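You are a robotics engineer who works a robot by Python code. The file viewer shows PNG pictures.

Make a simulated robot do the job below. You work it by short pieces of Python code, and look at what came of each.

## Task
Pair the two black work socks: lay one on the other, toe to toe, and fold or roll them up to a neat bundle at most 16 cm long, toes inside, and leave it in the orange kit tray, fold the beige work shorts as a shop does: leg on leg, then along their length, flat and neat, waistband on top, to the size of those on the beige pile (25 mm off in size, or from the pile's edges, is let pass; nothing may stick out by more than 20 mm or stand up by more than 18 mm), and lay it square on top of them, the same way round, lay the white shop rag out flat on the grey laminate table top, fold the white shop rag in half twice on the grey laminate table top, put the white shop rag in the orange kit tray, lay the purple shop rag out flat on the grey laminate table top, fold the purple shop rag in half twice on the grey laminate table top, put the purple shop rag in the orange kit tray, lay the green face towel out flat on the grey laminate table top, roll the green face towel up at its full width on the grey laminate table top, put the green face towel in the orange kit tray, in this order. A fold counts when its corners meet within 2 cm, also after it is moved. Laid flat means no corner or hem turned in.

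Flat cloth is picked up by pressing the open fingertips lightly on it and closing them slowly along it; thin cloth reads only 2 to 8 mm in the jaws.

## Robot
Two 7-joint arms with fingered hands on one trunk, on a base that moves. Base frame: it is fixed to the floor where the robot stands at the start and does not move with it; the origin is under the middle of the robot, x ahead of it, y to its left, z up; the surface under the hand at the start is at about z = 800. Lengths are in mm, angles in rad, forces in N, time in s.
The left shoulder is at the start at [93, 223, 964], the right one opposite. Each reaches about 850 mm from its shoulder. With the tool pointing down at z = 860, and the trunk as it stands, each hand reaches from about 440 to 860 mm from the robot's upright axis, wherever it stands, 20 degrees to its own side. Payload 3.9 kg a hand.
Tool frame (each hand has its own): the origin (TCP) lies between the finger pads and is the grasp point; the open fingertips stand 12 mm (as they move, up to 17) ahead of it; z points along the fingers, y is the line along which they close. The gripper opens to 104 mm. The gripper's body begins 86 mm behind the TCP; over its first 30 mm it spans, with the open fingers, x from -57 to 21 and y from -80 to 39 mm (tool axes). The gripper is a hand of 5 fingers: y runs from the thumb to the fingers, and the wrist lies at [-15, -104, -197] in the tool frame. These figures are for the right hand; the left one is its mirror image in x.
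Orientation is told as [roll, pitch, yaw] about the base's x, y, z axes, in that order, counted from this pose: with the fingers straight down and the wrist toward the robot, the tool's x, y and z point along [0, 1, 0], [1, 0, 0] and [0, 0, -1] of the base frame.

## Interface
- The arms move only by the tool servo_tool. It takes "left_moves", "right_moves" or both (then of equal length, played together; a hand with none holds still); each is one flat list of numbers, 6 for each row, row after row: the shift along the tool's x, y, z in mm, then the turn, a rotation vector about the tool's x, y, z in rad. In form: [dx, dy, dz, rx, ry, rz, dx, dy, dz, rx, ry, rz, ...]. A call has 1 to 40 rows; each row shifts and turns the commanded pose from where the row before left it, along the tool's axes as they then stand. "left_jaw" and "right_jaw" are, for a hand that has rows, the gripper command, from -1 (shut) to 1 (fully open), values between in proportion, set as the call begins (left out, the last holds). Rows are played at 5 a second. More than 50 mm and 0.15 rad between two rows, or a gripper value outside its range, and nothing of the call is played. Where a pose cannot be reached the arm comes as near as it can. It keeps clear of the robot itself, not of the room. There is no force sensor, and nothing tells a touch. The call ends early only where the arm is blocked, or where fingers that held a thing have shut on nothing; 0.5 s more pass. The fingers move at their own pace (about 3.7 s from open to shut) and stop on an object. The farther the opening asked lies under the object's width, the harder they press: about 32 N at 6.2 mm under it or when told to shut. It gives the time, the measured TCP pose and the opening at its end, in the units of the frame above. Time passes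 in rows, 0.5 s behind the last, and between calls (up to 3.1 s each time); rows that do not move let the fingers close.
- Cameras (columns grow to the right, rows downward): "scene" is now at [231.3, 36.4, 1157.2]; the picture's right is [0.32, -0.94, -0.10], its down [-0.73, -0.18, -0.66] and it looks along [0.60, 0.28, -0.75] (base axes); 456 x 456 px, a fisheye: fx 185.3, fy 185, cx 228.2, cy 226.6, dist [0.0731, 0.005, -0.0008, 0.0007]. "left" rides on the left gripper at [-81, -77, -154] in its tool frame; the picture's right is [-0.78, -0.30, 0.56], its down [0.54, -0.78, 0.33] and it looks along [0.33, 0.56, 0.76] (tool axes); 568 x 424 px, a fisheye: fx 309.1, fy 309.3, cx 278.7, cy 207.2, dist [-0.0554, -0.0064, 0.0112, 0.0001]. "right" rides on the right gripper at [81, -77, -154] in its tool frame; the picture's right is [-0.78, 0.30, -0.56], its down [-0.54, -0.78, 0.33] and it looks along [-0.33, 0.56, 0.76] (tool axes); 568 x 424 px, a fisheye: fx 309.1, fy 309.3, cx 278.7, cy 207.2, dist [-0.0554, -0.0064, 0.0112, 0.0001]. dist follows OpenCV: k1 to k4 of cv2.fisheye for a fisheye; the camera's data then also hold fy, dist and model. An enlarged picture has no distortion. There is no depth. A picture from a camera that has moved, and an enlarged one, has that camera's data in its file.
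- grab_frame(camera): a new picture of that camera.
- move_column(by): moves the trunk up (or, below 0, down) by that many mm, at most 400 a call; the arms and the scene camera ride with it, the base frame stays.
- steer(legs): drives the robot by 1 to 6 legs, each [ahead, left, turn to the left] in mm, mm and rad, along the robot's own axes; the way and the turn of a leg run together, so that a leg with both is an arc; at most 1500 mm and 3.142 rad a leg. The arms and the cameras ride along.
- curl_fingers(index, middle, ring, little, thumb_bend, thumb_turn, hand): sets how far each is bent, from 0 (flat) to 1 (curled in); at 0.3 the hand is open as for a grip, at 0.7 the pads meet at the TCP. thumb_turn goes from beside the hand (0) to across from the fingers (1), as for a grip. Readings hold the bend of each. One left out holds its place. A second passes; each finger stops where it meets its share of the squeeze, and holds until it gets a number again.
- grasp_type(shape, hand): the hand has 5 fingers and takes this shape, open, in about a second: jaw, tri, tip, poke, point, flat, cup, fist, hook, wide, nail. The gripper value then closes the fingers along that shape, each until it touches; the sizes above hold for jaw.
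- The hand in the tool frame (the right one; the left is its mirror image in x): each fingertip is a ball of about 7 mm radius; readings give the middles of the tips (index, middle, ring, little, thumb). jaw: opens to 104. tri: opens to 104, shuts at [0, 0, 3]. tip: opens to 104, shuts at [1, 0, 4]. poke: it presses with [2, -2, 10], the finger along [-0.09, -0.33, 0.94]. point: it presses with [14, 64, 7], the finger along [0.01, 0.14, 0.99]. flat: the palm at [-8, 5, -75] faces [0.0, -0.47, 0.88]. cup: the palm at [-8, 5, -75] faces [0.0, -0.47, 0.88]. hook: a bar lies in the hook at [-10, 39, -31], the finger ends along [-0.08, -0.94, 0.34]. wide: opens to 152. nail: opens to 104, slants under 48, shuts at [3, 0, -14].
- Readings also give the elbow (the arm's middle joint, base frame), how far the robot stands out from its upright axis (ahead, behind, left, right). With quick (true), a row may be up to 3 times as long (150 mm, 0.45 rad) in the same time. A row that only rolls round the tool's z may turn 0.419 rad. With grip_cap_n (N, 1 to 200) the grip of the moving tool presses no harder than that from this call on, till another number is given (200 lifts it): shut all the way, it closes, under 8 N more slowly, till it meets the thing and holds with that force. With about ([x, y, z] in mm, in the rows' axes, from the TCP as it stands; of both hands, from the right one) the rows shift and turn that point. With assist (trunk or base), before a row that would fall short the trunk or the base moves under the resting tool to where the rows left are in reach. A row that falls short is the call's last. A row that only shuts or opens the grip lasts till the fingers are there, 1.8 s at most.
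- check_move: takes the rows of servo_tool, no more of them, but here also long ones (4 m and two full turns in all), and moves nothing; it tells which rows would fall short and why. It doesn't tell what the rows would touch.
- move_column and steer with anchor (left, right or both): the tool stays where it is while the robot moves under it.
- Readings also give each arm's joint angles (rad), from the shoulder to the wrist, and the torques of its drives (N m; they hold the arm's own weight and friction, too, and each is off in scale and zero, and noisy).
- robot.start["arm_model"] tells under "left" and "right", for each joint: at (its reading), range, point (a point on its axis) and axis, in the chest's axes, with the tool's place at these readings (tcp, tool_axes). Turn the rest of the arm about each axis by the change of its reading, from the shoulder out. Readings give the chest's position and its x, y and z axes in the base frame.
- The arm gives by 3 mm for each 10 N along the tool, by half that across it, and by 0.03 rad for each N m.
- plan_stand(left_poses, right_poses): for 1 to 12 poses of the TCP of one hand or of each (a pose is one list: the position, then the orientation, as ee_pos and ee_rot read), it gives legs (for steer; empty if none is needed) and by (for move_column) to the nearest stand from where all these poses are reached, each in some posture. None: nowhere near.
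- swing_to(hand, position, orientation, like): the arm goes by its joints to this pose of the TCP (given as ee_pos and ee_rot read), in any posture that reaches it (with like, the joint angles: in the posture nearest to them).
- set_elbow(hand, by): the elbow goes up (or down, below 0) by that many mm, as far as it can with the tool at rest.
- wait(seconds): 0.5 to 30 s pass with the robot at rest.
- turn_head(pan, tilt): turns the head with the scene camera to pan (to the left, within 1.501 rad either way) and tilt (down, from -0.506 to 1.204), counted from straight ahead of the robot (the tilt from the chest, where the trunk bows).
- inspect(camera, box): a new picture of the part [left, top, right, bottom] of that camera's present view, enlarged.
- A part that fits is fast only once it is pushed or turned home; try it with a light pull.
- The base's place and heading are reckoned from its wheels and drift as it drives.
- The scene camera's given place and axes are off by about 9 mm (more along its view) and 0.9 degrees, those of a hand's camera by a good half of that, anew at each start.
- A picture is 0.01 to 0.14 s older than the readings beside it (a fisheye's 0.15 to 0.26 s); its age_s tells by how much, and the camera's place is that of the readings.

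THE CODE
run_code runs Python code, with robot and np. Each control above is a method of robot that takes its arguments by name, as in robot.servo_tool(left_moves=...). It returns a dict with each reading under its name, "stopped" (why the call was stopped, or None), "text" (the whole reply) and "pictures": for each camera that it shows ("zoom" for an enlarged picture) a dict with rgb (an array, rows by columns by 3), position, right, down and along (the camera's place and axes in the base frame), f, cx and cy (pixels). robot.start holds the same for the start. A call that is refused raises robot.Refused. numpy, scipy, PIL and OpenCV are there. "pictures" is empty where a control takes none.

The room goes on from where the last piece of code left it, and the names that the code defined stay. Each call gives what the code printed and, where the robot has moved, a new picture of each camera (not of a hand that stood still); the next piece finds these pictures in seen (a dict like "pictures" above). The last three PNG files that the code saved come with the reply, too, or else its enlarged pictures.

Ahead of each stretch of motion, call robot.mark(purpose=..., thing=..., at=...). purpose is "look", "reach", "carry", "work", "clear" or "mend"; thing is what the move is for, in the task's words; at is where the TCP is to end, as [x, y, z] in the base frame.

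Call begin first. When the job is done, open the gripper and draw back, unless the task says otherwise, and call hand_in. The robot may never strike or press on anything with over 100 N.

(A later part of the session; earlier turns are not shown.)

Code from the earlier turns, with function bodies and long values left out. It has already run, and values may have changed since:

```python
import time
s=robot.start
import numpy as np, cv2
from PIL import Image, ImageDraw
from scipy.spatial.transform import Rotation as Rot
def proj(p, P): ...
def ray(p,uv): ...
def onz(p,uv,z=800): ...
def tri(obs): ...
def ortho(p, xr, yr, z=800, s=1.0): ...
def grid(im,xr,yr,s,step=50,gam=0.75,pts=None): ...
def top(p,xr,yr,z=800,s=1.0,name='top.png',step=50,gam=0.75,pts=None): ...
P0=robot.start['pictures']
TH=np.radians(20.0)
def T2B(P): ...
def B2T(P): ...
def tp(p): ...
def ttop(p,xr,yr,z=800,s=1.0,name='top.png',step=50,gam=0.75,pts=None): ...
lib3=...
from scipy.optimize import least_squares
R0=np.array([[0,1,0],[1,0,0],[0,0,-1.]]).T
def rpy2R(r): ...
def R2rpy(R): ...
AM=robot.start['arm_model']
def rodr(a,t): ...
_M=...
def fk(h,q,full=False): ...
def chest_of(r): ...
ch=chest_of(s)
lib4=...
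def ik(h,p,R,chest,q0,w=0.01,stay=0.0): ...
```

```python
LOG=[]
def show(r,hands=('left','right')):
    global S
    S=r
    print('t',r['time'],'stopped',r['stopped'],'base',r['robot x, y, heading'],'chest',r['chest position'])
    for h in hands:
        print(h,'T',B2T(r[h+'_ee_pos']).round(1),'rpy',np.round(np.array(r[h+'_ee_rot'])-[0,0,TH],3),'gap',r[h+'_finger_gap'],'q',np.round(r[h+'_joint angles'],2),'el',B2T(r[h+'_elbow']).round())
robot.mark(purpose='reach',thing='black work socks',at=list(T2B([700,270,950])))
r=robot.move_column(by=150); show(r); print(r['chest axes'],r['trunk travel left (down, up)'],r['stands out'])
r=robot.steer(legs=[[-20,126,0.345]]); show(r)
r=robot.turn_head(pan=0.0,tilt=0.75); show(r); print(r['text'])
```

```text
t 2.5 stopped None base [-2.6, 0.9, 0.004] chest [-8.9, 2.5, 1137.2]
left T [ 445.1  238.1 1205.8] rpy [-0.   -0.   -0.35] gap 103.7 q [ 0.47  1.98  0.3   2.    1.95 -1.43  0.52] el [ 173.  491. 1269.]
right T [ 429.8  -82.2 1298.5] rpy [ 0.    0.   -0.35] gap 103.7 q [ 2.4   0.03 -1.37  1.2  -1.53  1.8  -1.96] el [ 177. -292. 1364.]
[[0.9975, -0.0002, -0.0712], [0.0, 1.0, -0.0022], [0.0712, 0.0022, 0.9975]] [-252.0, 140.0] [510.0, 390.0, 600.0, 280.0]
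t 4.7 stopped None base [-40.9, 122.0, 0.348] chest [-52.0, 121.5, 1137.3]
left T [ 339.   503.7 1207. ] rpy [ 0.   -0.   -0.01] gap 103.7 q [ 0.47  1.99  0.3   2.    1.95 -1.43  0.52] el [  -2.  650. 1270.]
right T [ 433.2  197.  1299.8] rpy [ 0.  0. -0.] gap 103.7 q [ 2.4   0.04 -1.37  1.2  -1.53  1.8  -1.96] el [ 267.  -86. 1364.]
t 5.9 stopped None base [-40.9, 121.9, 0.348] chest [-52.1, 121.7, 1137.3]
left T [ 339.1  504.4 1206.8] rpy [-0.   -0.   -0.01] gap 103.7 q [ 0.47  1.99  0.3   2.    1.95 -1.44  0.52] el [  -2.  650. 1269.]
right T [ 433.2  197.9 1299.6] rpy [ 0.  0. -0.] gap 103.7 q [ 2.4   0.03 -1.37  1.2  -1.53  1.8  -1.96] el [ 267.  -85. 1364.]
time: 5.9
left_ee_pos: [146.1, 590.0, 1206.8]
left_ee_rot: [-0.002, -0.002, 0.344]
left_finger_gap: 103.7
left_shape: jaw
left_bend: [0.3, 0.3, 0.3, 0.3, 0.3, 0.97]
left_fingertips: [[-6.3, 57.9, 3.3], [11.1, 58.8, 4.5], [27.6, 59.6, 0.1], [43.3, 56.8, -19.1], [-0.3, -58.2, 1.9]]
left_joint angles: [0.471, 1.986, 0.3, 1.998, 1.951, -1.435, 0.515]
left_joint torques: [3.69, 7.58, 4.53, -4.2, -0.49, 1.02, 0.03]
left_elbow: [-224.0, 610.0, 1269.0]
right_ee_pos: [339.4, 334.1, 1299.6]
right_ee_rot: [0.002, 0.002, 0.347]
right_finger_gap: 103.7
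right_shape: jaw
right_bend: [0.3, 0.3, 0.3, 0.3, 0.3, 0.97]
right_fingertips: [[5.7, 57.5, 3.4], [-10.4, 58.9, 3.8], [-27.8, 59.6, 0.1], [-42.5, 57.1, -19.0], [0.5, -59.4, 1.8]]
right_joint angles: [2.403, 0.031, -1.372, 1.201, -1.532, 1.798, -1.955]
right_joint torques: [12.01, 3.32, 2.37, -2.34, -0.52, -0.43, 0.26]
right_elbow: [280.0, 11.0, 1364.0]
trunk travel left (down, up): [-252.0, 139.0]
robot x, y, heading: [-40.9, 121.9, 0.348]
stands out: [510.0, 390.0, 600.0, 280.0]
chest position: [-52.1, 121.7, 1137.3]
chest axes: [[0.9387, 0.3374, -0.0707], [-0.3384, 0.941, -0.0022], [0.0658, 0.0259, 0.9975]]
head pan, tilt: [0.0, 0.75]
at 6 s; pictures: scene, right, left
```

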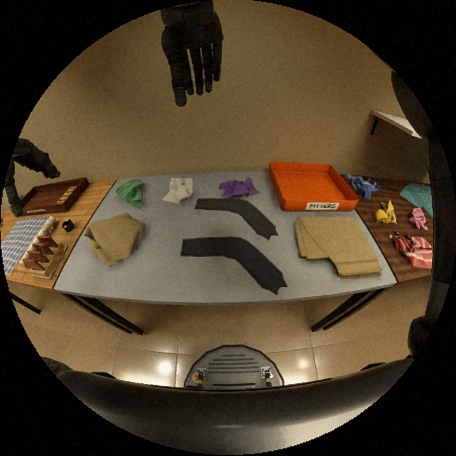

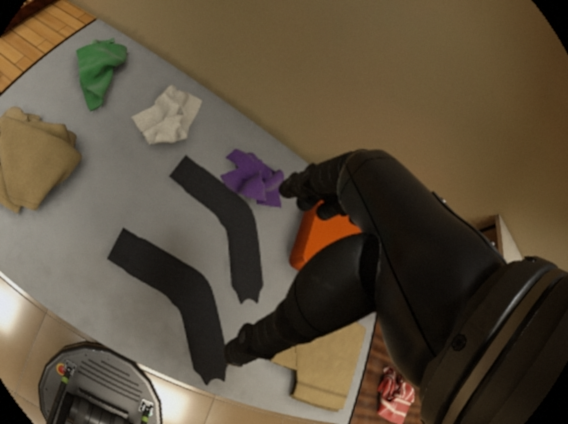

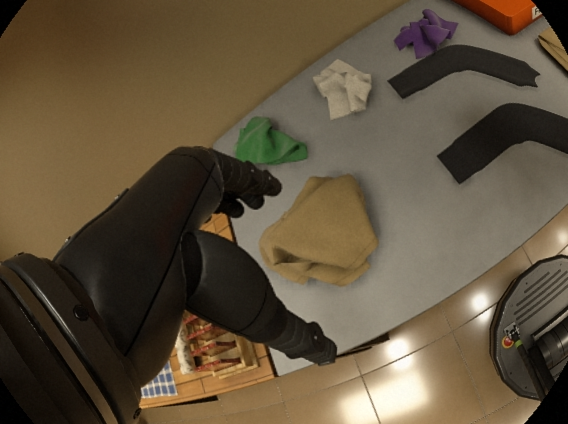

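```python
lib5 = r'''
CAL={k:np.zeros(6) for k in('scene','left','right')}   # shift (mm) and turn (rad) in the camera's own axes
ZT=800.0
def camR(p): return np.array([p['right'],p['down'],p['along']],float).T
def corr(p,cam,parent=None,cal=None):
    c=(cal or CAL)[cam]; par=parent or p; Rp=camR(par); D=Rp@Rot.from_rotvec(c[3:]).as_matrix()@Rp.T
    q=dict(p); q['position']=np.asarray(p['position'],float)+Rp@c[:3]
    for k in('right','down','along'): q[k]=D@np.asarray(p[k],float)
    return q
def frame(cam): return robot.grab_frame(camera=cam)['pictures'][cam]
def tiles(cam,PT,size=100,par=None):
    # enlarged pictures which cover the table-frame points PT; returned calibrated, in the table frame
    par=par or frame(cam); H,W=par['rgb'].shape[:2]; asp=H/W
    uv=proj(tp(corr(par,cam)),np.asarray(PT,float).reshape(-1,3))
    uv=uv[(uv[:,0]>0)&(uv[:,0]<W)&(uv[:,1]>0)&(uv[:,1]<H)]
    out=[]; sw,sh=size,size*asp
    u0,v0=uv.min(0); u1,v1=uv.max(0)
    nu=max(1,int(np.ceil((u1-u0)/(sw*0.8)))); nv=max(1,int(np.ceil((v1-v0)/(sh*0.8))))
    for i in range(nu):
        for j in range(nv):
            cu=u0+(u1-u0)*(i+.5)/nu; cv=v0+(v1-v0)*(j+.5)/nv
            if not((np.abs(uv[:,0]-cu)<sw*.45)&(np.abs(uv[:,1]-cv)<sh*.45)).any(): continue
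            cu=np.clip(cu,sw/2,W-sw/2); cv=np.clip(cv,sh/2,H-sh/2)
            z=robot.inspect(camera=cam,box=[int(cu-sw/2),int(cv-sh/2),int(cu+sw/2),int(cv+sh/2)])['pictures']['zoom']
            out.append(tp(corr(z,cam,par)))
    return out,tp(corr(par,cam))
def mosaic(ts,base,xr,yr,z,s):
    H=int((xr[1]-xr[0])*s); W=int((yr[1]-yr[0])*s)
    X=xr[1]-(np.arange(H)+.5)/s; Y=yr[1]-(np.arange(W)+.5)/s
    P=np.stack(list(np.meshgrid(X,Y,indexing='ij'))+[np.full((H,W),float(z))],-1)
    acc=ortho(base,xr,yr,z,s)*1e-4; ws=np.full((H,W),1e-4)
    for t in ts:
        if t['f']<base['f']: continue
        uv=proj(t,P).astype(np.float32); h,w=t['rgb'].shape[:2]
        wt=np.clip(np.minimum(np.minimum(uv[...,0],w-1-uv[...,0]),np.minimum(uv[...,1],h-1-uv[...,1]))-2,0,60)/60
        acc+=cv2.remap(np.ascontiguousarray(t['rgb']),uv[...,0],uv[...,1],cv2.INTER_CUBIC)*wt[...,None]; ws+=wt
    return (acc/ws[...,None]).clip(0,255).astype(np.uint8)
LAST={}
def view(cam,xr,yr,z=None,s=1.5,size=None,name=None,step=50,gam=0.7,pts=None):
    z=ZT if z is None else z
    size=size or (90 if cam=='scene' else 220)
    G=np.array([[x,y,z] for x in np.linspace(*xr,15) for y in np.linspace(*yr,15)])
    ts,base=tiles(cam,G,size)
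    im=mosaic(ts,base,xr,yr,z,s); LAST[cam]=dict(ts=ts,base=base,im=im,xr=xr,yr=yr,s=s,z=z)
    grid(im,xr,yr,s,step,gam,pts).save(name or f'v_{cam}.png'); return im
def lookat(cam,PT,size=90,name=None,gam=0.75,up=2,marks=None):
    par=frame(cam); H,W=par['rgb'].shape[:2]; sw,sh=size,size*H/W
    cu,cv=proj(tp(corr(par,cam)),np.asarray(PT,float)); cu=np.clip(cu,sw/2,W-sw/2); cv=np.clip(cv,sh/2,H-sh/2)
    z=robot.inspect(camera=cam,box=[int(cu-sw/2),int(cv-sh/2),int(cu+sw/2),int(cv+sh/2)])['pictures']['zoom']
    q=tp(corr(z,cam,par)); im=(255*(z['rgb']/255.)**gam).astype(np.uint8)
    I=Image.fromarray(im).resize((im.shape[1]*up,im.shape[0]*up),Image.BICUBIC); D=ImageDraw.Draw(I)
    for m in (marks or []):
        u,v=(proj(q,np.asarray(m,float))+.5)*up; D.ellipse([u-4,v-4,u+4,v+4],outline=(255,0,0))
    I.save(name or f'z_{cam}.png')
    q=dict(q); q['rgb']=np.array(Image.fromarray(z['rgb']).resize(I.size,Image.BICUBIC)); q['f']=q['f']*up; q['cx']=(q['cx']+.5)*up-.5; q['cy']=(q['cy']+.5)*up-.5
    if 'fy' in q: q['fy']*=up
    return q
'''
open('lib5.py','w').write(lib5); exec(lib5)
P1=dict(seen)
t0=time.time()
view('scene',(280,1050),(-530,800),s=1.0,name='all.png')
print(len(LAST['scene']['ts']),time.time()-t0)
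view('right',(300,850),(-150,400),s=1.8)
view('left',(300,850),(-150,400),s=1.8)
print(robot.grab_frame(camera='scene')['time'])
```

```text
10 4.343926906585693
Traceback (most recent call last):
  File "code8", line 67, in <module>
    print(robot.grab_frame(camera='scene')['time'])
          ~~~~~~~~~~~~~~~~~~~~~~~~~~~~~~~~^^^^^^^^
KeyError: 'time'
at 6 s; pictures: all.png, v_right.png, v_left.png
```

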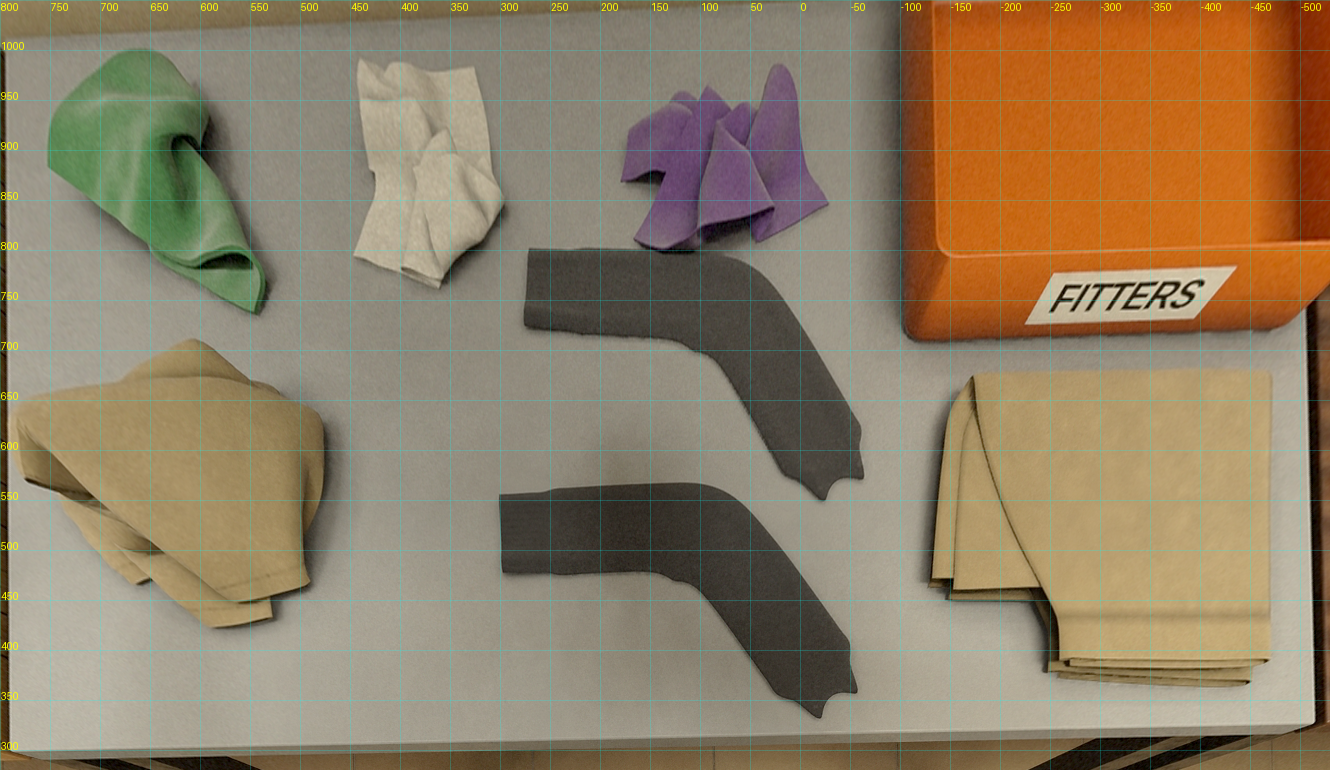

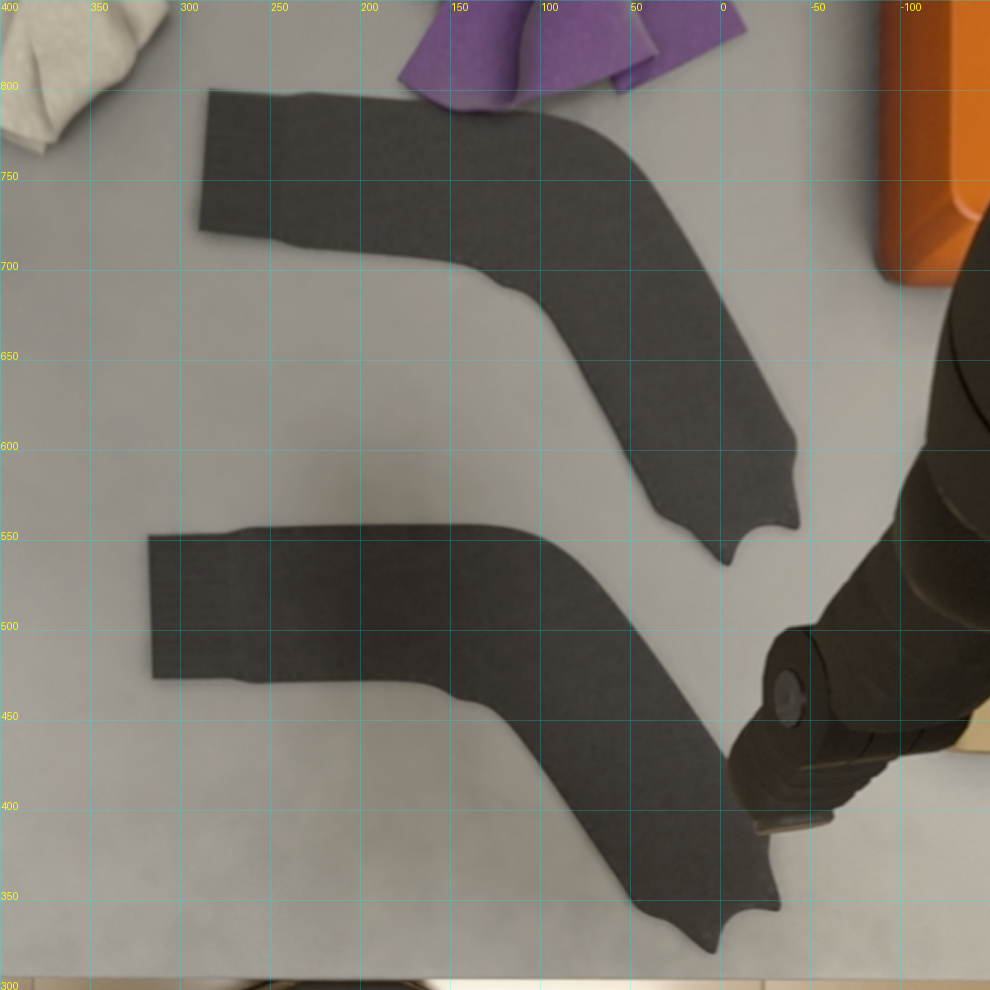

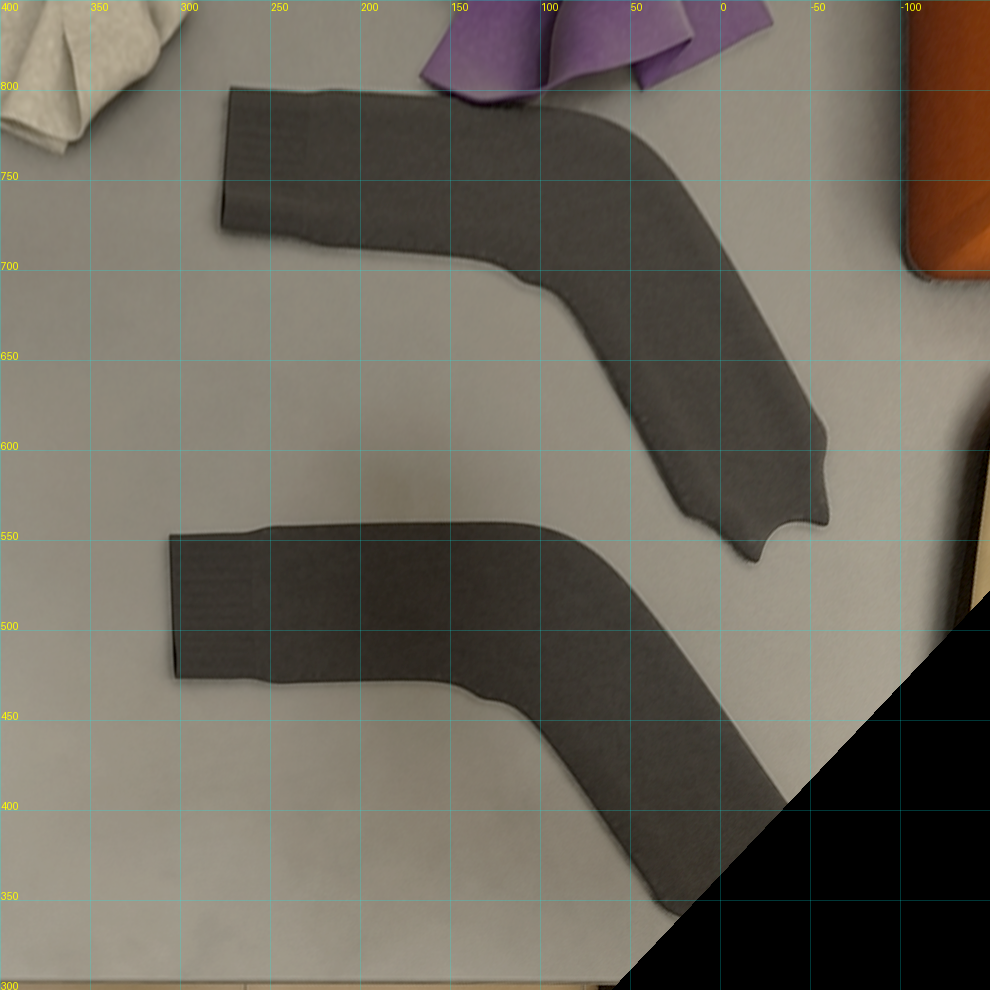

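```python
ref=LAST['scene']; REF0=dict(ref)
feats={'A1':(801,272),'A2':(724,276),'B1':(556,301),'B2':(478,298),'Atoe':(565,-40),'Btoe':(350,-35),'Ain':(700,100),'Bin':(465,115),'pur':(846,-26),'wh':(795,445),'wh2':(982,328),'tFR':(328,-513),'tFL':(301,790),'gr':(738,543)}
zf={'tFR':0,'tFL':0}
def patch(ts,base,c,half,z=800,s=2.): 
    im=mosaic(ts,base,(c[0]-half,c[0]+half),(c[1]-half,c[1]+half),z,s).astype(np.float32)
    return cv2.GaussianBlur(np.log(im+20),(0,0),2.0)
def match(c,ts,base,half=28,sr=30):
    T=patch(REF0['ts'],REF0['base'],c,half); I=patch(ts,base,c,half+sr)
    res=cv2.matchTemplate(I,T,cv2.TM_CCOEFF_NORMED); _,mx,_,loc=cv2.minMaxLoc(res)
    return np.array([c[0]+sr-loc[1]/2.,c[1]+sr-loc[0]/2.,800.]),mx
OBS=[]  # (cam, station, raw picture (T frame), feature, uv)
for st,PP in((0,P0),(1,P1)):
    for cam in PP:
        b=tp(PP[cam]); H,W=b['rgb'].shape[:2]
        ts=LAST[cam]['ts'] if st==1 else []
        for k,c in feats.items():
            uv=proj(b,[c[0],c[1],800])
            if not(15<uv[0]<W-15 and 15<uv[1]<H-15): continue
            X,mx=match(c,ts,b)
            if mx>0.9:
                OBS.append((cam,st,b,k,proj(b,X))); print(st,cam,k,(X[:2]-c),round(mx,3))
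```

```text
0 scene A1 [-3.5  0.5] 0.956
0 scene A2 [4.5 2. ] 0.976
0 scene B1 [-2.5  0. ] 0.99
0 scene B2 [2. 2.] 0.985
0 scene Atoe [1.5 4. ] 0.982
0 scene Btoe [0.  3.5] 0.991
0 scene Ain [1.5 1.5] 0.986
0 scene Bin [1. 2.] 0.991
0 scene pur [1. 5.] 0.938
0 scene wh [-5.  -2.5] 0.906
0 scene wh2 [-2.  -2.5] 0.947
0 scene tFR [0.5 4. ] 0.948
0 right A1 [ 2.5 11.5] 0.993
0 right A2 [ 5.5 12.5] 0.983
0 right Atoe [-8.  16.5] 0.985
0 right Btoe [-7.5 21. ] 0.992
0 right Ain [-1.  13.5] 0.994
0 right Bin [-2. 18.] 0.993
0 right pur [-5.5 13. ] 0.975
0 right wh2 [12. 10.] 0.978
0 left B1 [-4.  5.] 0.997
0 left B2 [-2.5  6. ] 0.992
0 left Atoe [-12.5   5.5] 0.991
0 left Btoe [-11.5  10. ] 0.967
0 left Ain [-5.5  4. ] 0.994
0 left Bin [-7.   8.5] 0.993
0 left pur [-9.5  2. ] 0.975
1 scene A1 [0. 0.] 1.0
1 scene A2 [0. 0.] 1.0
1 scene B1 [0. 0.] 1.0
1 scene B2 [0. 0.] 1.0
1 scene Atoe [0. 0.] 1.0
1 scene Btoe [0. 0.] 1.0
1 scene Ain [0. 0.] 1.0
1 scene Bin [0. 0.] 1.0
1 scene pur [0. 0.] 1.0
1 scene wh [0. 0.] 1.0
1 scene wh2 [0. 0.] 1.0
1 scene tFR [0. 0.] 1.0
1 scene tFL [0. 0.] 1.0
1 scene gr [0. 0.] 1.0
1 right A1 [-1.5 13. ] 0.992
1 right A2 [ 0.5 13. ] 0.981
1 right B1 [-3. 17.] 0.997
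1 right B2 [-2.  17.5] 0.993
1 right Atoe [-13.   19.5] 0.992
1 right Btoe [-11.5  24. ] 0.994
1 right Ain [-5.5 17.5] 0.993
1 right Bin [-6.5 21. ] 0.997
1 right pur [-11.  15.] 0.978
1 right wh [ 6. 17.] 0.978
1 right wh2 [ 6.5 12. ] 0.995
1 left A1 [0. 2.] 0.994
1 left A2 [0.  2.5] 0.988
1 left B1 [-2.5  6. ] 0.997
1 left B2 [-2.5  6.5] 0.994
1 left Atoe [-11.5   4. ] 0.994
1 left Ain [-4.5  4.5] 0.995
1 left Bin [-7.   7.5] 0.997
1 left pur [-7.  -0.5] 0.982
1 left wh [5.5 5. ] 0.989
1 left wh2 [7.  0.5] 0.994
at 6 s; pictures: none, as the robot has not moved
```

```python
def solve_ba(OBS,nst,fixed_st=1):
    keys=sorted(set(o[3] for o in OBS)); cams=['scene','left','right']
    def unpack(x):
        cal={c:x[6*i:6*i+6]*[1,1,1,.01,.01,.01] for i,c in enumerate(cams)}
        return cal,x[18],x[19:19+3*nst].reshape(nst,3),x[19+3*nst:].reshape(-1,3)
    def f(x):
        cal,zt,stp,pts=unpack(x); res=[]
        for cam,st,b,k,uv in OBS:
            X=pts[keys.index(k)].copy(); d=stp[st]; c,s_=np.cos(d[2]*.01),np.sin(d[2]*.01)
            X=np.array([c*X[0]-s_*X[1]+d[0],s_*X[0]+c*X[1]+d[1],X[2]])
            q=corr(b,cam,cal=cal); e=(proj(q,X)-uv)*np.linalg.norm(X-q['position'])/q['f']
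            res+=list(e/0.8)
        for i,c in enumerate(cams):
            sg=np.array([4,4,7,.9,.9,.9])*(1 if c=='scene' else .6); res+=list(x[6*i:6*i+6]/sg)
        res.append((zt-800)/10)
        for i in range(nst): res+=list(stp[i]/([.01,.01,.001] if i==fixed_st else [5,5,1]))
        for k,p in zip(keys,pts): res.append((p[2]-zt-zf.get(k,3))/(1.5 if k[0] in'ABt' else 5))
        return np.array(res)
    x0=np.r_[np.zeros(18),800,np.zeros(3*nst),np.array([[*feats[k],803] for k in keys]).ravel()]
    r=least_squares(f,x0,loss='soft_l1',f_scale=2); cal,zt,stp,pts=unpack(r.x)
    cov=np.linalg.inv(r.jac.T@r.jac)
    print('rms',np.sqrt(np.mean(r.fun[:2*len(OBS)]**2))*.8,'zt',zt,'+-',np.sqrt(cov[18,18]),'st',stp)
    for c in cams: print(c,cal[c]*[1,1,1,57.3,57.3,57.3])
    for k,p in zip(keys,pts): print(k,p)
    return cal,zt
cal,zt=solve_ba(OBS,2)
CAL.update(cal)
# fingertips in the hand cameras
for h in('left','right'):
    p=tp(corr(P1[h],h)); R=rpy2R(S[h+'_ee_rot']); tips=B2T(np.array(S[h+'_ee_pos'])+np.array(S[h+'_fingertips'])@R.T)
    lookat(h,tips.mean(0)*0.5+0.25*(tips[0]+tips[4]),size=280,marks=list(tips),name=f'z_{h}.png',gam=0.5)
```

```text
rms 0.5276673014557588 zt 801.4306598021509 +- 3.446186701383382 st [[ 2.37 -1.6   0.07]
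 [-0.    0.   -0.  ]]
scene [-9.25 13.5  -3.52  0.56 -0.24  1.17]
left [-2.56  1.85 -2.25 -0.34 -0.17  0.14]
right [ 3.62  3.37 -2.54 -0.09 -0.04 -0.31]
A1 [791.95 281.49 804.61]
A2 [717.01 285.66 805.2 ]
Ain [689.83 112.   802.32]
Atoe [547.13 -24.25 805.65]
B1 [547.4  313.09 804.02]
B2 [470.48 310.57 804.88]
Bin [453.9  130.15 803.23]
Btoe [334.95 -15.97 805.53]
gr [738.48 555.35 804.43]
pur [828.13 -13.7  805.07]
tFL [303.88 812.31 801.43]
tFR [ 306.95 -476.89  801.24]
wh [792.53 456.53 804.38]
wh2 [980.77 336.07 803.28]
at 6 s; pictures: z_left.png, z_right.png
```

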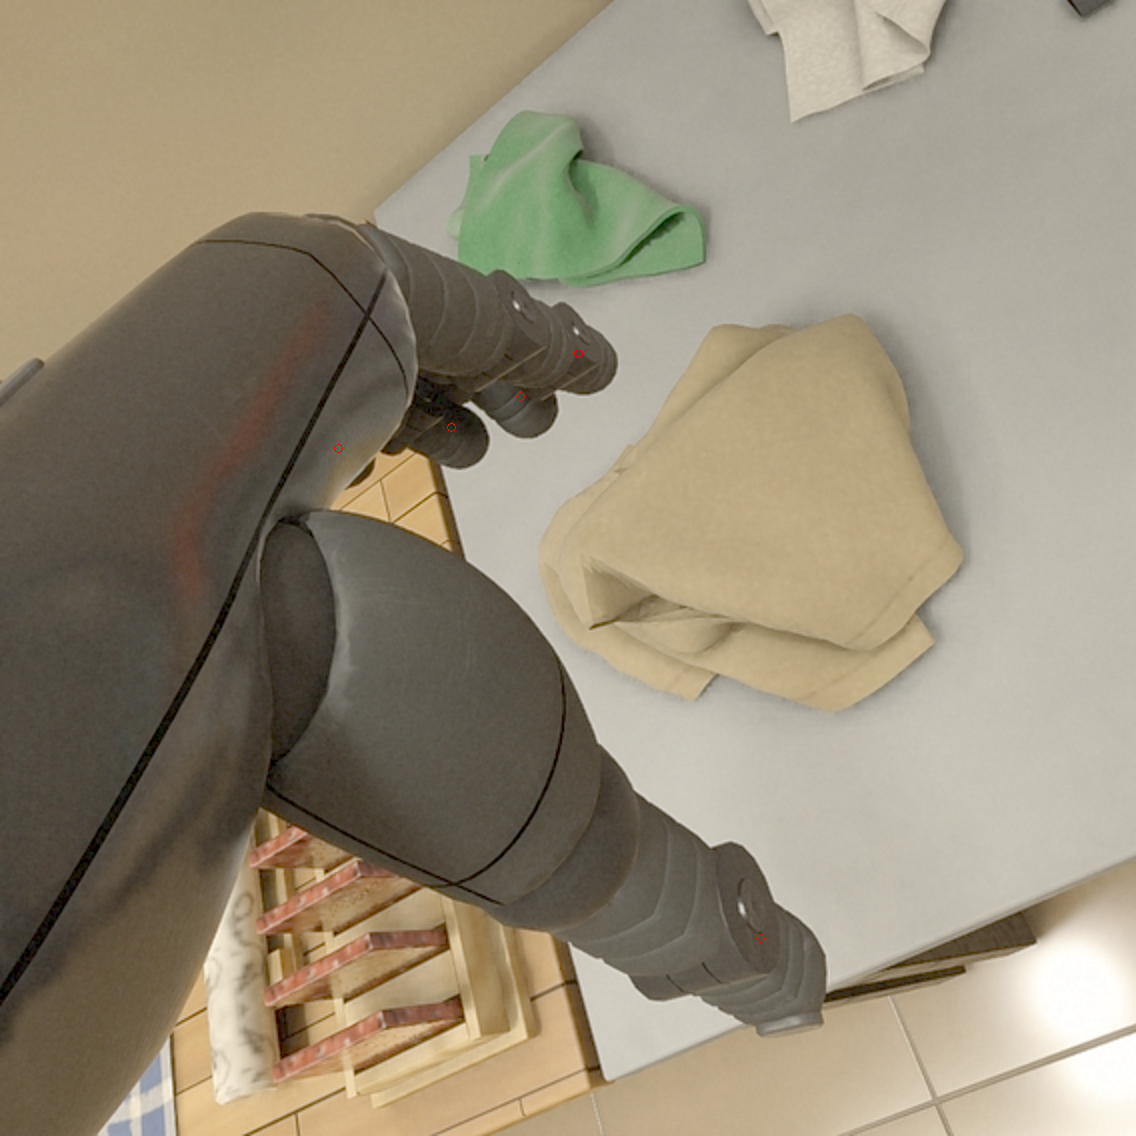

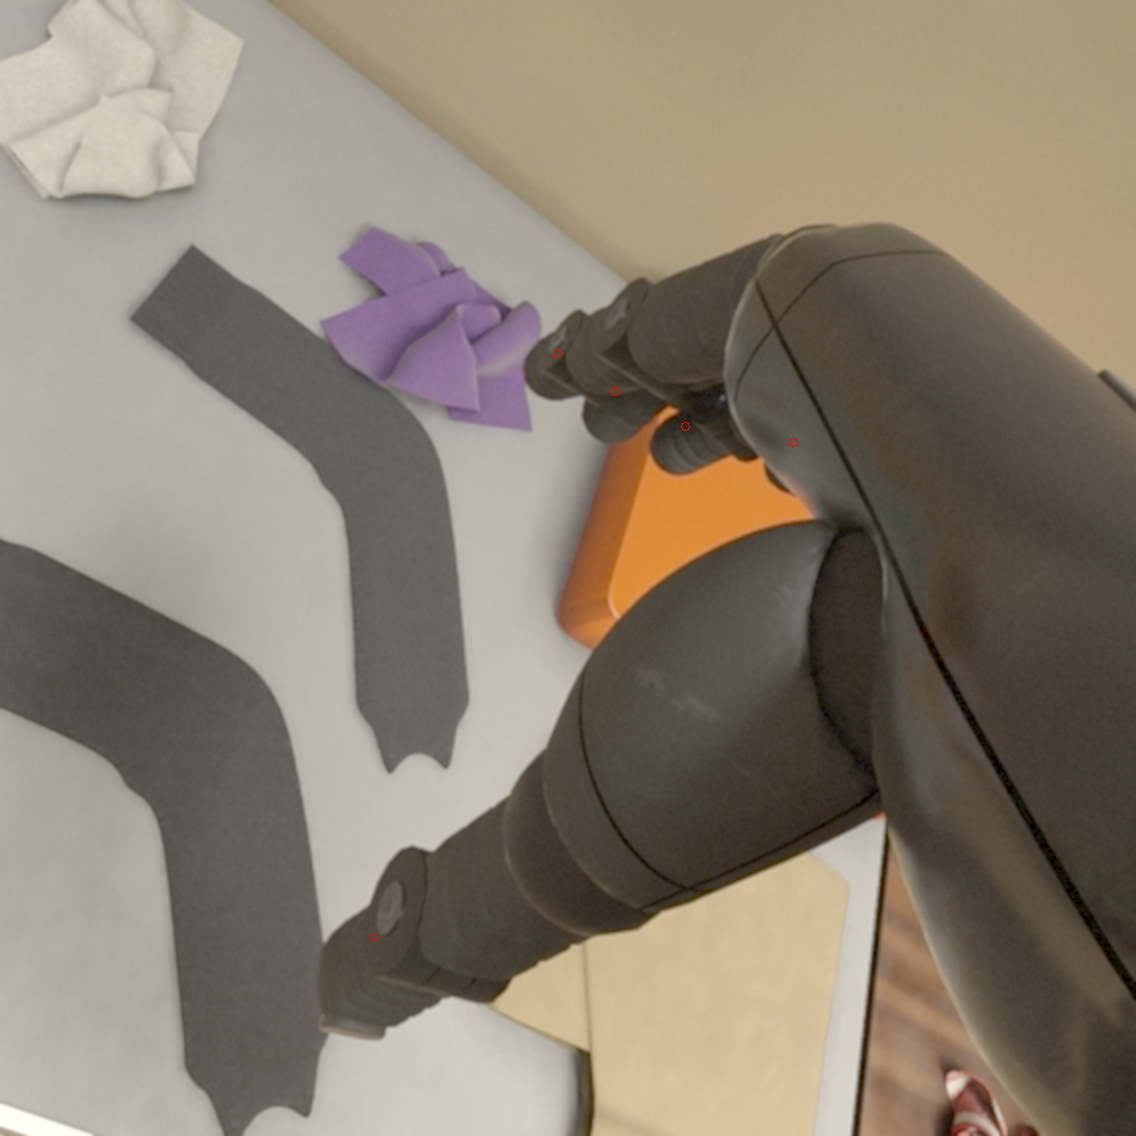

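```python
lib6 = r'''
from scipy.interpolate import PchipInterpolator
from scipy.spatial.transform import Slerp
RZ=Rot.from_euler('z',TH).as_matrix()
def ori(yaw=0,pitch=0,roll=0):
    # table frame, degrees. yaw about the vertical; pitch>0: fingers swing toward the tool's +y (ahead); roll about the closing line
    return Rot.from_euler('z',yaw,degrees=True).as_matrix()@Rot.from_euler('y',-pitch,degrees=True).as_matrix()@Rot.from_euler('x',roll,degrees=True).as_matrix()@R0
def pose(h,r=None):
    r=r or S; return B2T(r[h+'_ee_pos']),RZ.T@rpy2R(r[h+'_ee_rot'])
def tips(h,r=None):
    r=r or S; p,R=pose(h,r); return p+np.array(r[h+'_fingertips'])@R.T
def chestT(r=None):
    c,R=chest_of(r or S); return B2T(c),RZ.T@R
def angs(R):
    e=Rot.from_matrix(R@R0.T).as_euler('ZYX',degrees=True); return np.array([e[0],-e[1],e[2]])
def show(r,hands=('left','right'),tp_=False):
    global S
    S=r; b=r['robot x, y, heading']
    print('t',r['time'],'stopped',r['stopped'],'baseT',B2T([b[0],b[1],0])[:2].round(),round(b[2]-TH,3))
    for h in hands:
        p,R=pose(h); print(' ',h,p.round(1),'ypr',angs(R).round(1),'gap',r[h+'_finger_gap'],'q',np.round(r[h+'_joint angles'],2),'el',B2T(r[h+'_elbow']).round())
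        if tp_: print('    tips',r[h+'_fingertips'],'bend',r[h+'_bend'],'tq',r[h+'_joint torques'])
    return r
def mark(purpose,thing,at): robot.mark(purpose=purpose,thing=thing,at=[float(v) for v in T2B(np.asarray(at,float))])
def curve(h,wps):
    p0,R0_=pose(h); P=[p0]; Rs=[R0_]
    for w in wps:
        if isinstance(w,tuple): P.append(np.array(w[0],float)); Rs.append(w[1] if w[1] is not None else Rs[-1])
        else: P.append(np.array(w,float)); Rs.append(Rs[-1])
    return np.array(P),Rot.from_matrix(np.array(Rs))
def plan(paths,v=40,w=0.13,ease=True,n=None):
    C={h:curve(h,wp) for h,wp in paths.items()}; k=len(next(iter(C.values()))[0])-1
    d=np.full(k,1e-3)
    for h,(P,R) in C.items():
        d=np.maximum(d,np.maximum(np.linalg.norm(np.diff(P,axis=0),axis=1)/v,(R[:-1].inv()*R[1:]).magnitude()/w))
    t=np.r_[0,np.cumsum(d)]; N=n or max(1,int(np.ceil(t[-1]+(1 if ease and t[-1]>1.5 else 0))))
    while True:
        sp=np.ones(N)
        if ease and N>=3: sp[0]=sp[-1]=0.5
        ts=np.minimum(np.r_[0,np.cumsum(sp)]/sp.sum()*t[-1],t[-1]); out={}; ok=True
        for h,(P,R) in C.items():
            PP=PchipInterpolator(t,P)(ts); RR=Slerp(t,R)(ts); out[h]=(PP,RR)
            if np.linalg.norm(np.diff(PP,axis=0),axis=1).max()>49 or (RR[:-1].inv()*RR[1:]).magnitude().max()>0.147: ok=False
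        if ok: return out
        N+=1
def rows_of(PP,RR):
    M=RR.as_matrix(); return np.array([np.r_[M[i].T@(PP[i+1]-PP[i]),Rot.from_matrix(M[i].T@M[i+1]).as_rotvec()] for i in range(len(PP)-1)])
def jawval(gap): return float(np.clip(gap/52.-1,-1,1))
def go(left=None,right=None,v=40,w=0.13,lj=None,rj=None,n=None,hold=0,check=True,ease=True,quiet=False,tp_=False,**kw):
    paths={h:p for h,p in(('left',left),('right',right)) if p is not None}
    out=plan(paths,v,w,ease,n); rows={h:np.vstack([rows_of(*out[h]),np.zeros((hold,6))]) for h in out}; N=len(next(iter(rows.values())))
    if check and N<=40:
        c=robot.check_move(**{h+'_moves':[float(x) for x in rows[h].ravel()] for h in rows})
        if not check_ok(c): print('CHECK:',c['text']); raise RuntimeError('not reachable')
    for i in range(0,N,40):
        a={h+'_moves':[float(x) for x in rows[h][i:i+40].ravel()] for h in rows}
        if lj is not None and 'left' in rows: a['left_jaw']=lj
        if rj is not None and 'right' in rows: a['right_jaw']=rj
        r=robot.servo_tool(**a,**kw)
        if quiet and not r['stopped']: globals()['S']=r
        else: show(r,tuple(rows),tp_)
        if r['stopped']: print(r['text'][-600:]); break
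    return r
def chk(left=None,right=None,v=40):
    paths={h:p for h,p in(('left',left),('right',right)) if p is not None}
    out=plan(paths,v); return robot.check_move(**{h+'_moves':[float(x) for x in rows_of(*out[h]).ravel()] for h in out})
QN=np.array([1.2,0.8,-1.15,1.7,1.1,-1.1,0.2])
def reach(h,p,R,ch=None,q0=None,pr=True):
    q,e1,e2,el=ik(h,p,R,ch or chestT(),QN if q0 is None else q0)
    if pr: print(h,np.round(p),angs(R).round(),'q',q.round(2),'err',round(e1,1),round(e2,2),'el',el.round())
    return q,e1,e2
def swing(h,p,R,like=None):
    if like is None: like=reach(h,p,R)[0]
    return show(robot.swing_to(hand=h,position=[float(v) for v in T2B(np.array(p,float))],orientation=[float(v) for v in R2rpy(RZ@R)],like=[float(v) for v in like]),(h,))
'''
open('lib6.py','w').write(lib6); exec(lib6)
show(S)
print(chestT())
c=chk(left=[([339,504,1190],None)]); print({k:v for k,v in c.items() if k!='pictures'})
def chest_at(dz,bx=3,by=128):
    f=dz/150.; return np.array([bx+58.5-64.8*f,by,975+162*f]),Rot.from_euler('y',0.297-0.226*f).as_matrix()
for dz,bx in((150,3),(150,60),(90,3)):
    print(dz,bx)
    c=chest_at(dz,bx)
    for h,p,y in(('left',[752,245,815],0),('left',[752,245,815],-45),('left',[752,245,815],-90),('left',[510,275,815],-90),('right',[590,0,815],30),('right',[375,10,815],35),('right',[375,10,815],120),('right',[590,0,815],120)):
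        reach(h,p,ori(y),c)
```

```text
t 5.9 stopped None baseT [  3. 129.] -0.001
  left [ 339.1  504.4 1206.8] ypr [-0.3  0.1 -0.1] gap 103.7 q [ 0.47  1.99  0.3   2.    1.95 -1.44  0.52] el [  -2.  650. 1269.]
  right [ 433.2  197.9 1299.6] ypr [-0.1 -0.1  0.1] gap 103.7 q [ 2.4   0.03 -1.37  1.2  -1.53  1.8  -1.96] el [ 267.  -85. 1364.]
(array([  -7.33,  132.18, 1137.3 ]), array([[ 1.  ,  0.  ,  0.07],
       [-0.  ,  1.  ,  0.  ],
       [-0.07, -0.  ,  1.  ]]))
{'stopped': None, 'text': 'every row is in reach\nleft fingertips at the last pose, as now bent (base frame): [[203.0, 602.0, 1188.0], [198.0, 619.0, 1187.0], [194.0, 635.0, 1191.0], [186.0, 648.0, 1210.0], [91.0, 568.0, 1189.0]]', 'every row is in reach': '', 'left fingertips at the last pose, as now bent (base frame)': [[203.0, 602.0, 1188.0], [198.0, 619.0, 1187.0], [194.0, 635.0, 1191.0], [186.0, 648.0, 1210.0], [91.0, 568.0, 1189.0]]}
150 3
left [752 245 815] [ 0. -0.  0.] q [ 1.39 -0.03 -1.16  0.25  0.89 -0.81  0.36] err 0.5 0.0 el [ 354.  320. 1063.]
left [752 245 815] [-45.  -0.   0.] q [ 1.42  0.02 -1.05  0.13  1.52 -0.9  -0.89] err 23.9 0.05 el [ 357.  339. 1072.]
left [752 245 815] [-90.  -0.   0.] q [ 1.45  0.06 -1.38  0.13  2.03 -1.23 -1.64] err 72.5 0.17 el [ 358.  348. 1078.]
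left [510 275 815] [-90.  -0.   0.] q [ 1.12  0.69 -1.13  1.41  1.71 -1.23 -1.03] err 0.0 0.0 el [ 270.  543. 1012.]
right [590   0 815] [30. -0.  0.] q [ 1.13  0.61 -1.17  1.5   0.96 -1.01  0.33] err 0.0 0.0 el [ 283. -269. 1004.]
right [375  10 815] [35. -0.  0.] q [ 0.93  0.93 -1.25  2.31  0.65 -1.15  0.76] err 0.0 0.0 el [ 199. -348. 1000.]
right [375  10 815] [120.  -0.   0.] q [ 1.16  0.78 -1.32  1.8   1.82 -1.29 -1.21] err 0.0 0.0 el [ 256. -313. 1024.]
right [590   0 815] [120.  -0.   0.] q [ 1.4   0.07 -1.09  0.22  1.66 -1.69 -1.97] err 0.8 0.0 el [ 356. -103. 1064.]
150 60
left [752 245 815] [ 0. -0.  0.] q [ 1.27  0.29 -1.23  0.97  0.73 -1.04  0.75] err 0.0 0.0 el [ 393.  424. 1026.]
left [752 245 815] [-45.  -0.   0.] q [ 1.28  0.24 -1.03  0.66  1.33 -0.98 -0.56] err 0.0 0.0 el [ 397.  410. 1030.]
left [752 245 815] [-90.  -0.   0.] q [ 1.44  0.06 -1.36  0.13  2.   -1.31 -1.63] err 35.4 0.09 el [ 415.  349. 1075.]
left [510 275 815] [-90.  -0.   0.] q [ 1.05  0.82 -1.13  1.68  1.68 -1.17 -0.9 ] err 0.0 0.0 el [ 294.  576. 1011.]
right [590   0 815] [30. -0.  0.] q [ 1.08  0.72 -1.2   1.76  0.88 -1.04  0.49] err 0.0 0.0 el [ 315. -300. 1004.]
right [375  10 815] [35. -0.  0.] q [ 0.83  0.98 -1.27  2.48  0.52 -1.22  0.86] err 0.9 0.0 el [ 234. -357.  993.]
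right [375  10 815] [120.  -0.   0.] q [ 1.09  0.87 -1.31  2.02  1.75 -1.23 -1.09] err 0.0 0.0 el [ 288. -335. 1021.]
right [590   0 815] [120.  -0.   0.] q [ 1.31  0.43 -1.31  0.97  1.9  -1.52 -1.62] err 0.0 0.0 el [ 384. -215. 1040.]
90 3
left [752 245 815] [ 0. -0.  0.] q [ 1.52  0.21 -1.25  0.8   0.87 -1.07  0.63] err 0.0 0.0 el [ 379.  400. 1005.]
left [752 245 815] [-45.  -0.   0.] q [ 1.57  0.07 -0.92  0.26  1.35 -1.06 -0.76] err 0.4 0.0 el [ 386.  355. 1026.]
left [752 245 815] [-90.  -0.   0.] q [ 1.63  0.06 -1.25  0.13  1.89 -1.37 -1.57] err 49.7 0.12 el [ 388.  349. 1041.]
left [510 275 815] [-90.  -0.   0.] q [ 1.34  0.79 -1.17  1.6   1.79 -1.26 -0.88] err 0.0 0.0 el [290. 568. 982.]
right [590   0 815] [30. -0.  0.] q [ 1.39  0.7  -1.26  1.68  1.05 -1.09  0.45] err 0.0 0.0 el [ 310. -294.  984.]
right [375  10 815] [35. -0.  0.] q [ 1.33  0.99 -1.37  2.47  0.83 -1.23  0.91] err 0.1 0.0 el [ 243. -360.  991.]
right [375  10 815] [120.  -0.   0.] q [ 1.39  0.85 -1.32  1.96  1.92 -1.32 -1.07] err 0.0 0.0 el [ 280. -330.  992.]
right [590   0 815] [120.  -0.   0.] q [ 1.55  0.35 -1.33  0.79  1.97 -1.64 -1.65] err 0.0 0.0 el [ 372. -190. 1015.]
at 6 s; pictures: scene
```

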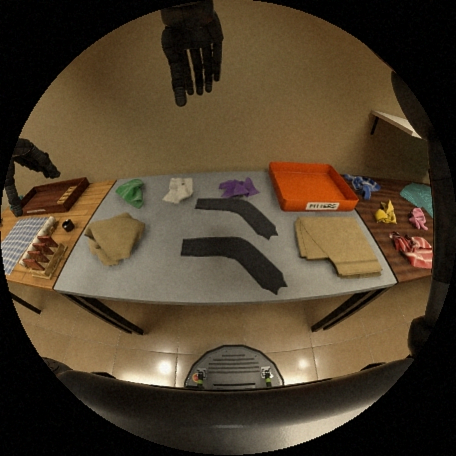

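```python
def check_ok(c): return c['text'].startswith('every row is in reach')
mark('reach','black work socks',[752,245,880])
show(robot.steer(legs=[[95,0,0]]))
show(robot.grasp_type(shape='tip',hand='left'),('left',),True)
show(robot.grasp_type(shape='tip',hand='right'),('right',),True)
print(S['stands out'])
view('scene',(300,850),(-150,400),s=1.8)
```

```text
t 7.7 stopped None baseT [ 96. 130.] -0.005
  left [ 434.4  504.3 1207. ] ypr [-0.2  0.1 -0.1] gap 103.7 q [ 0.47  1.99  0.3   2.    1.95 -1.44  0.52] el [  94.  650. 1269.]
  right [ 528.6  197.7 1299.8] ypr [-0.1 -0.1  0.1] gap 103.7 q [ 2.4   0.03 -1.37  1.2  -1.53  1.8  -1.96] el [ 363.  -85. 1364.]
t 8.6 stopped None baseT [ 96. 130.] -0.005
  left [ 434.2  504.4 1206.9] ypr [-0.2  0.1 -0.1] gap 97.7 q [ 0.47  1.99  0.3   2.    1.95 -1.44  0.52] el [  94.  650. 1269.]
    tips [[-0.6, 57.4, 1.7], [8.7, -3.6, -46.0], [25.3, -6.9, -53.2], [36.8, -10.3, -56.3], [-0.3, -58.2, 1.9]] bend [0.31, 0.92, 0.94, 0.92, 0.3, 0.97] tq [3.95, 7.72, 4.46, -4.48, -0.46, 0.99, -0.02]
t 9.6 stopped None baseT [ 96. 130.] -0.005
  right [ 528.5  197.8 1299.7] ypr [-0.1 -0.1  0.1] gap 103.4 q [ 2.4   0.03 -1.37  1.2  -1.53  1.8  -1.96] el [ 362.  -85. 1364.]
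    tips [[0.9, 57.4, 3.1], [-8.9, -2.5, -45.2], [-25.0, -6.2, -53.1], [-37.5, -10.1, -56.4], [0.5, -59.4, 1.8]] bend [0.31, 0.92, 0.94, 0.92, 0.3, 0.97] tq [11.99, 3.0, 2.2, -2.55, -0.55, -0.36, 0.23]
[500.0, 390.0, 600.0, 280.0]
at 11 s; pictures: scene, right, left, v_scene.png
```

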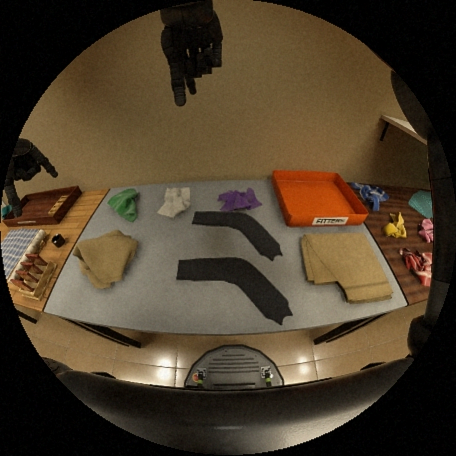

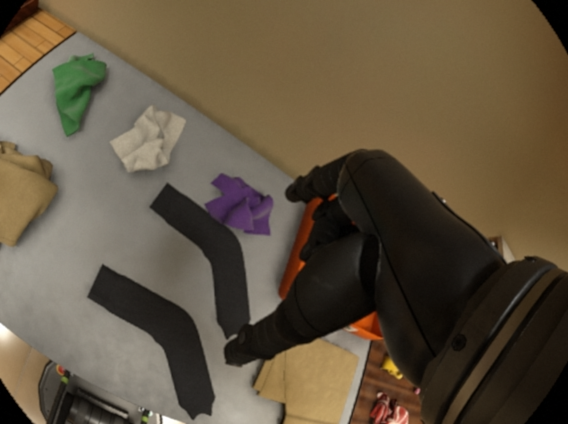

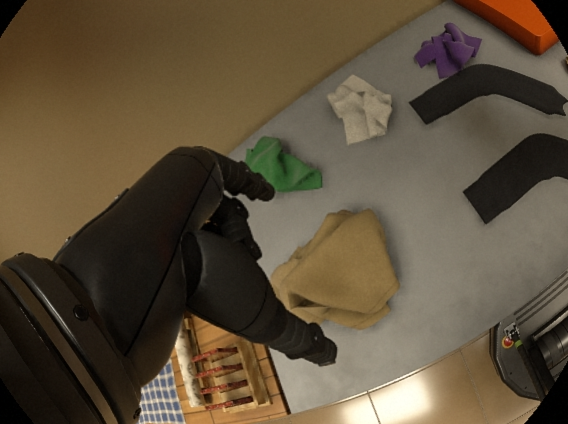

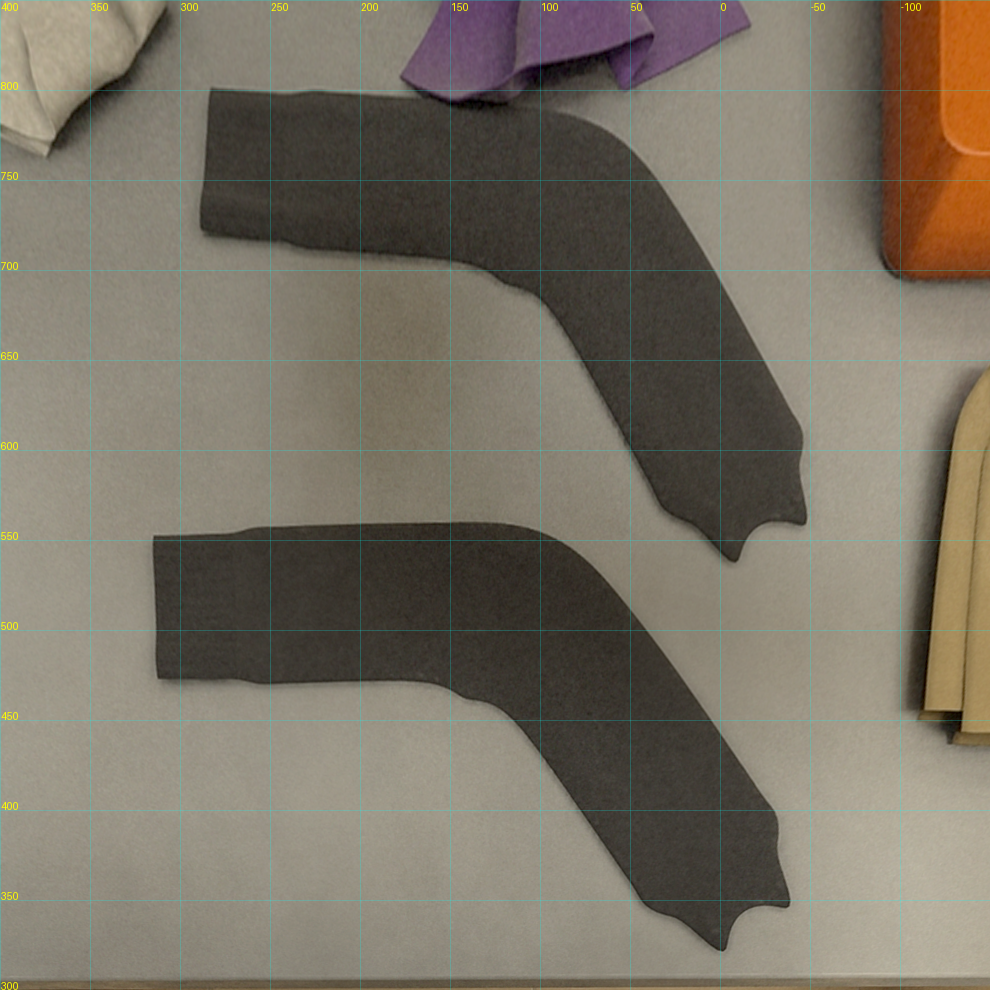

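```python
reach('left',[755,248,812],ori(-75)); reach('right',[588,-2,812],ori(117)); reach('right',[374,12,815],ori(124)); reach('left',[510,277,815],ori(-70))
mark('reach','black work socks',[750,250,900])
swing('left',[750,250,900],ori(-75))
mark('reach','black work socks',[588,-2,900])
swing('right',[588,-2,900],ori(117))
```

```text
left [755 248 812] [-75.  -0.   0.] q [ 1.34  0.13 -0.9   0.34  1.51 -1.26 -1.3 ] err 0.2 0.0 el [ 443.  380. 1049.]
right [588  -2 812] [117.  -0.   0.] q [ 1.25  0.56 -1.3   1.23  1.89 -1.43 -1.47] err 0.0 0.0 el [ 394. -251. 1031.]
right [374  12 815] [124.  -0.   0.] q [ 1.08  0.9  -1.34  2.12  1.73 -1.23 -1.09] err 0.0 0.0 el [ 313. -339. 1022.]
left [510 277 815] [-70.  -0.   0.] q [ 0.94  0.95 -1.09  1.97  1.38 -0.99 -0.37] err 0.0 0.0 el [ 290.  609. 1010.]
left [750 250 900] [-75.  -0.   0.] q [ 1.43  0.27 -1.06  0.63  1.64 -1.33 -1.06] err 0.0 0.0 el [ 443.  423. 1078.]
t 15.3 stopped None baseT [ 96. 130.] -0.005
  left [749.6 250.8 899.7] ypr [-75.  -0.   0.] gap 97.7 q [ 1.41  0.29 -1.    0.68  1.59 -1.35 -1.04] el [ 442.  428. 1072.]
right [588  -2 900] [117.  -0.   0.] q [ 1.43  0.6  -1.34  1.32  2.   -1.49 -1.35] err 0.0 0.0 el [ 403. -265. 1080.]
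t 21.6 stopped None baseT [ 96. 130.] -0.005
  right [588.7  -2.2 899.5] ypr [116.8   0.1  -0.1] gap 104.0 q [ 1.4   0.6  -1.29  1.33  1.97 -1.51 -1.34] el [ 401. -265. 1075.]
at 22 s; pictures: scene, right, left
```

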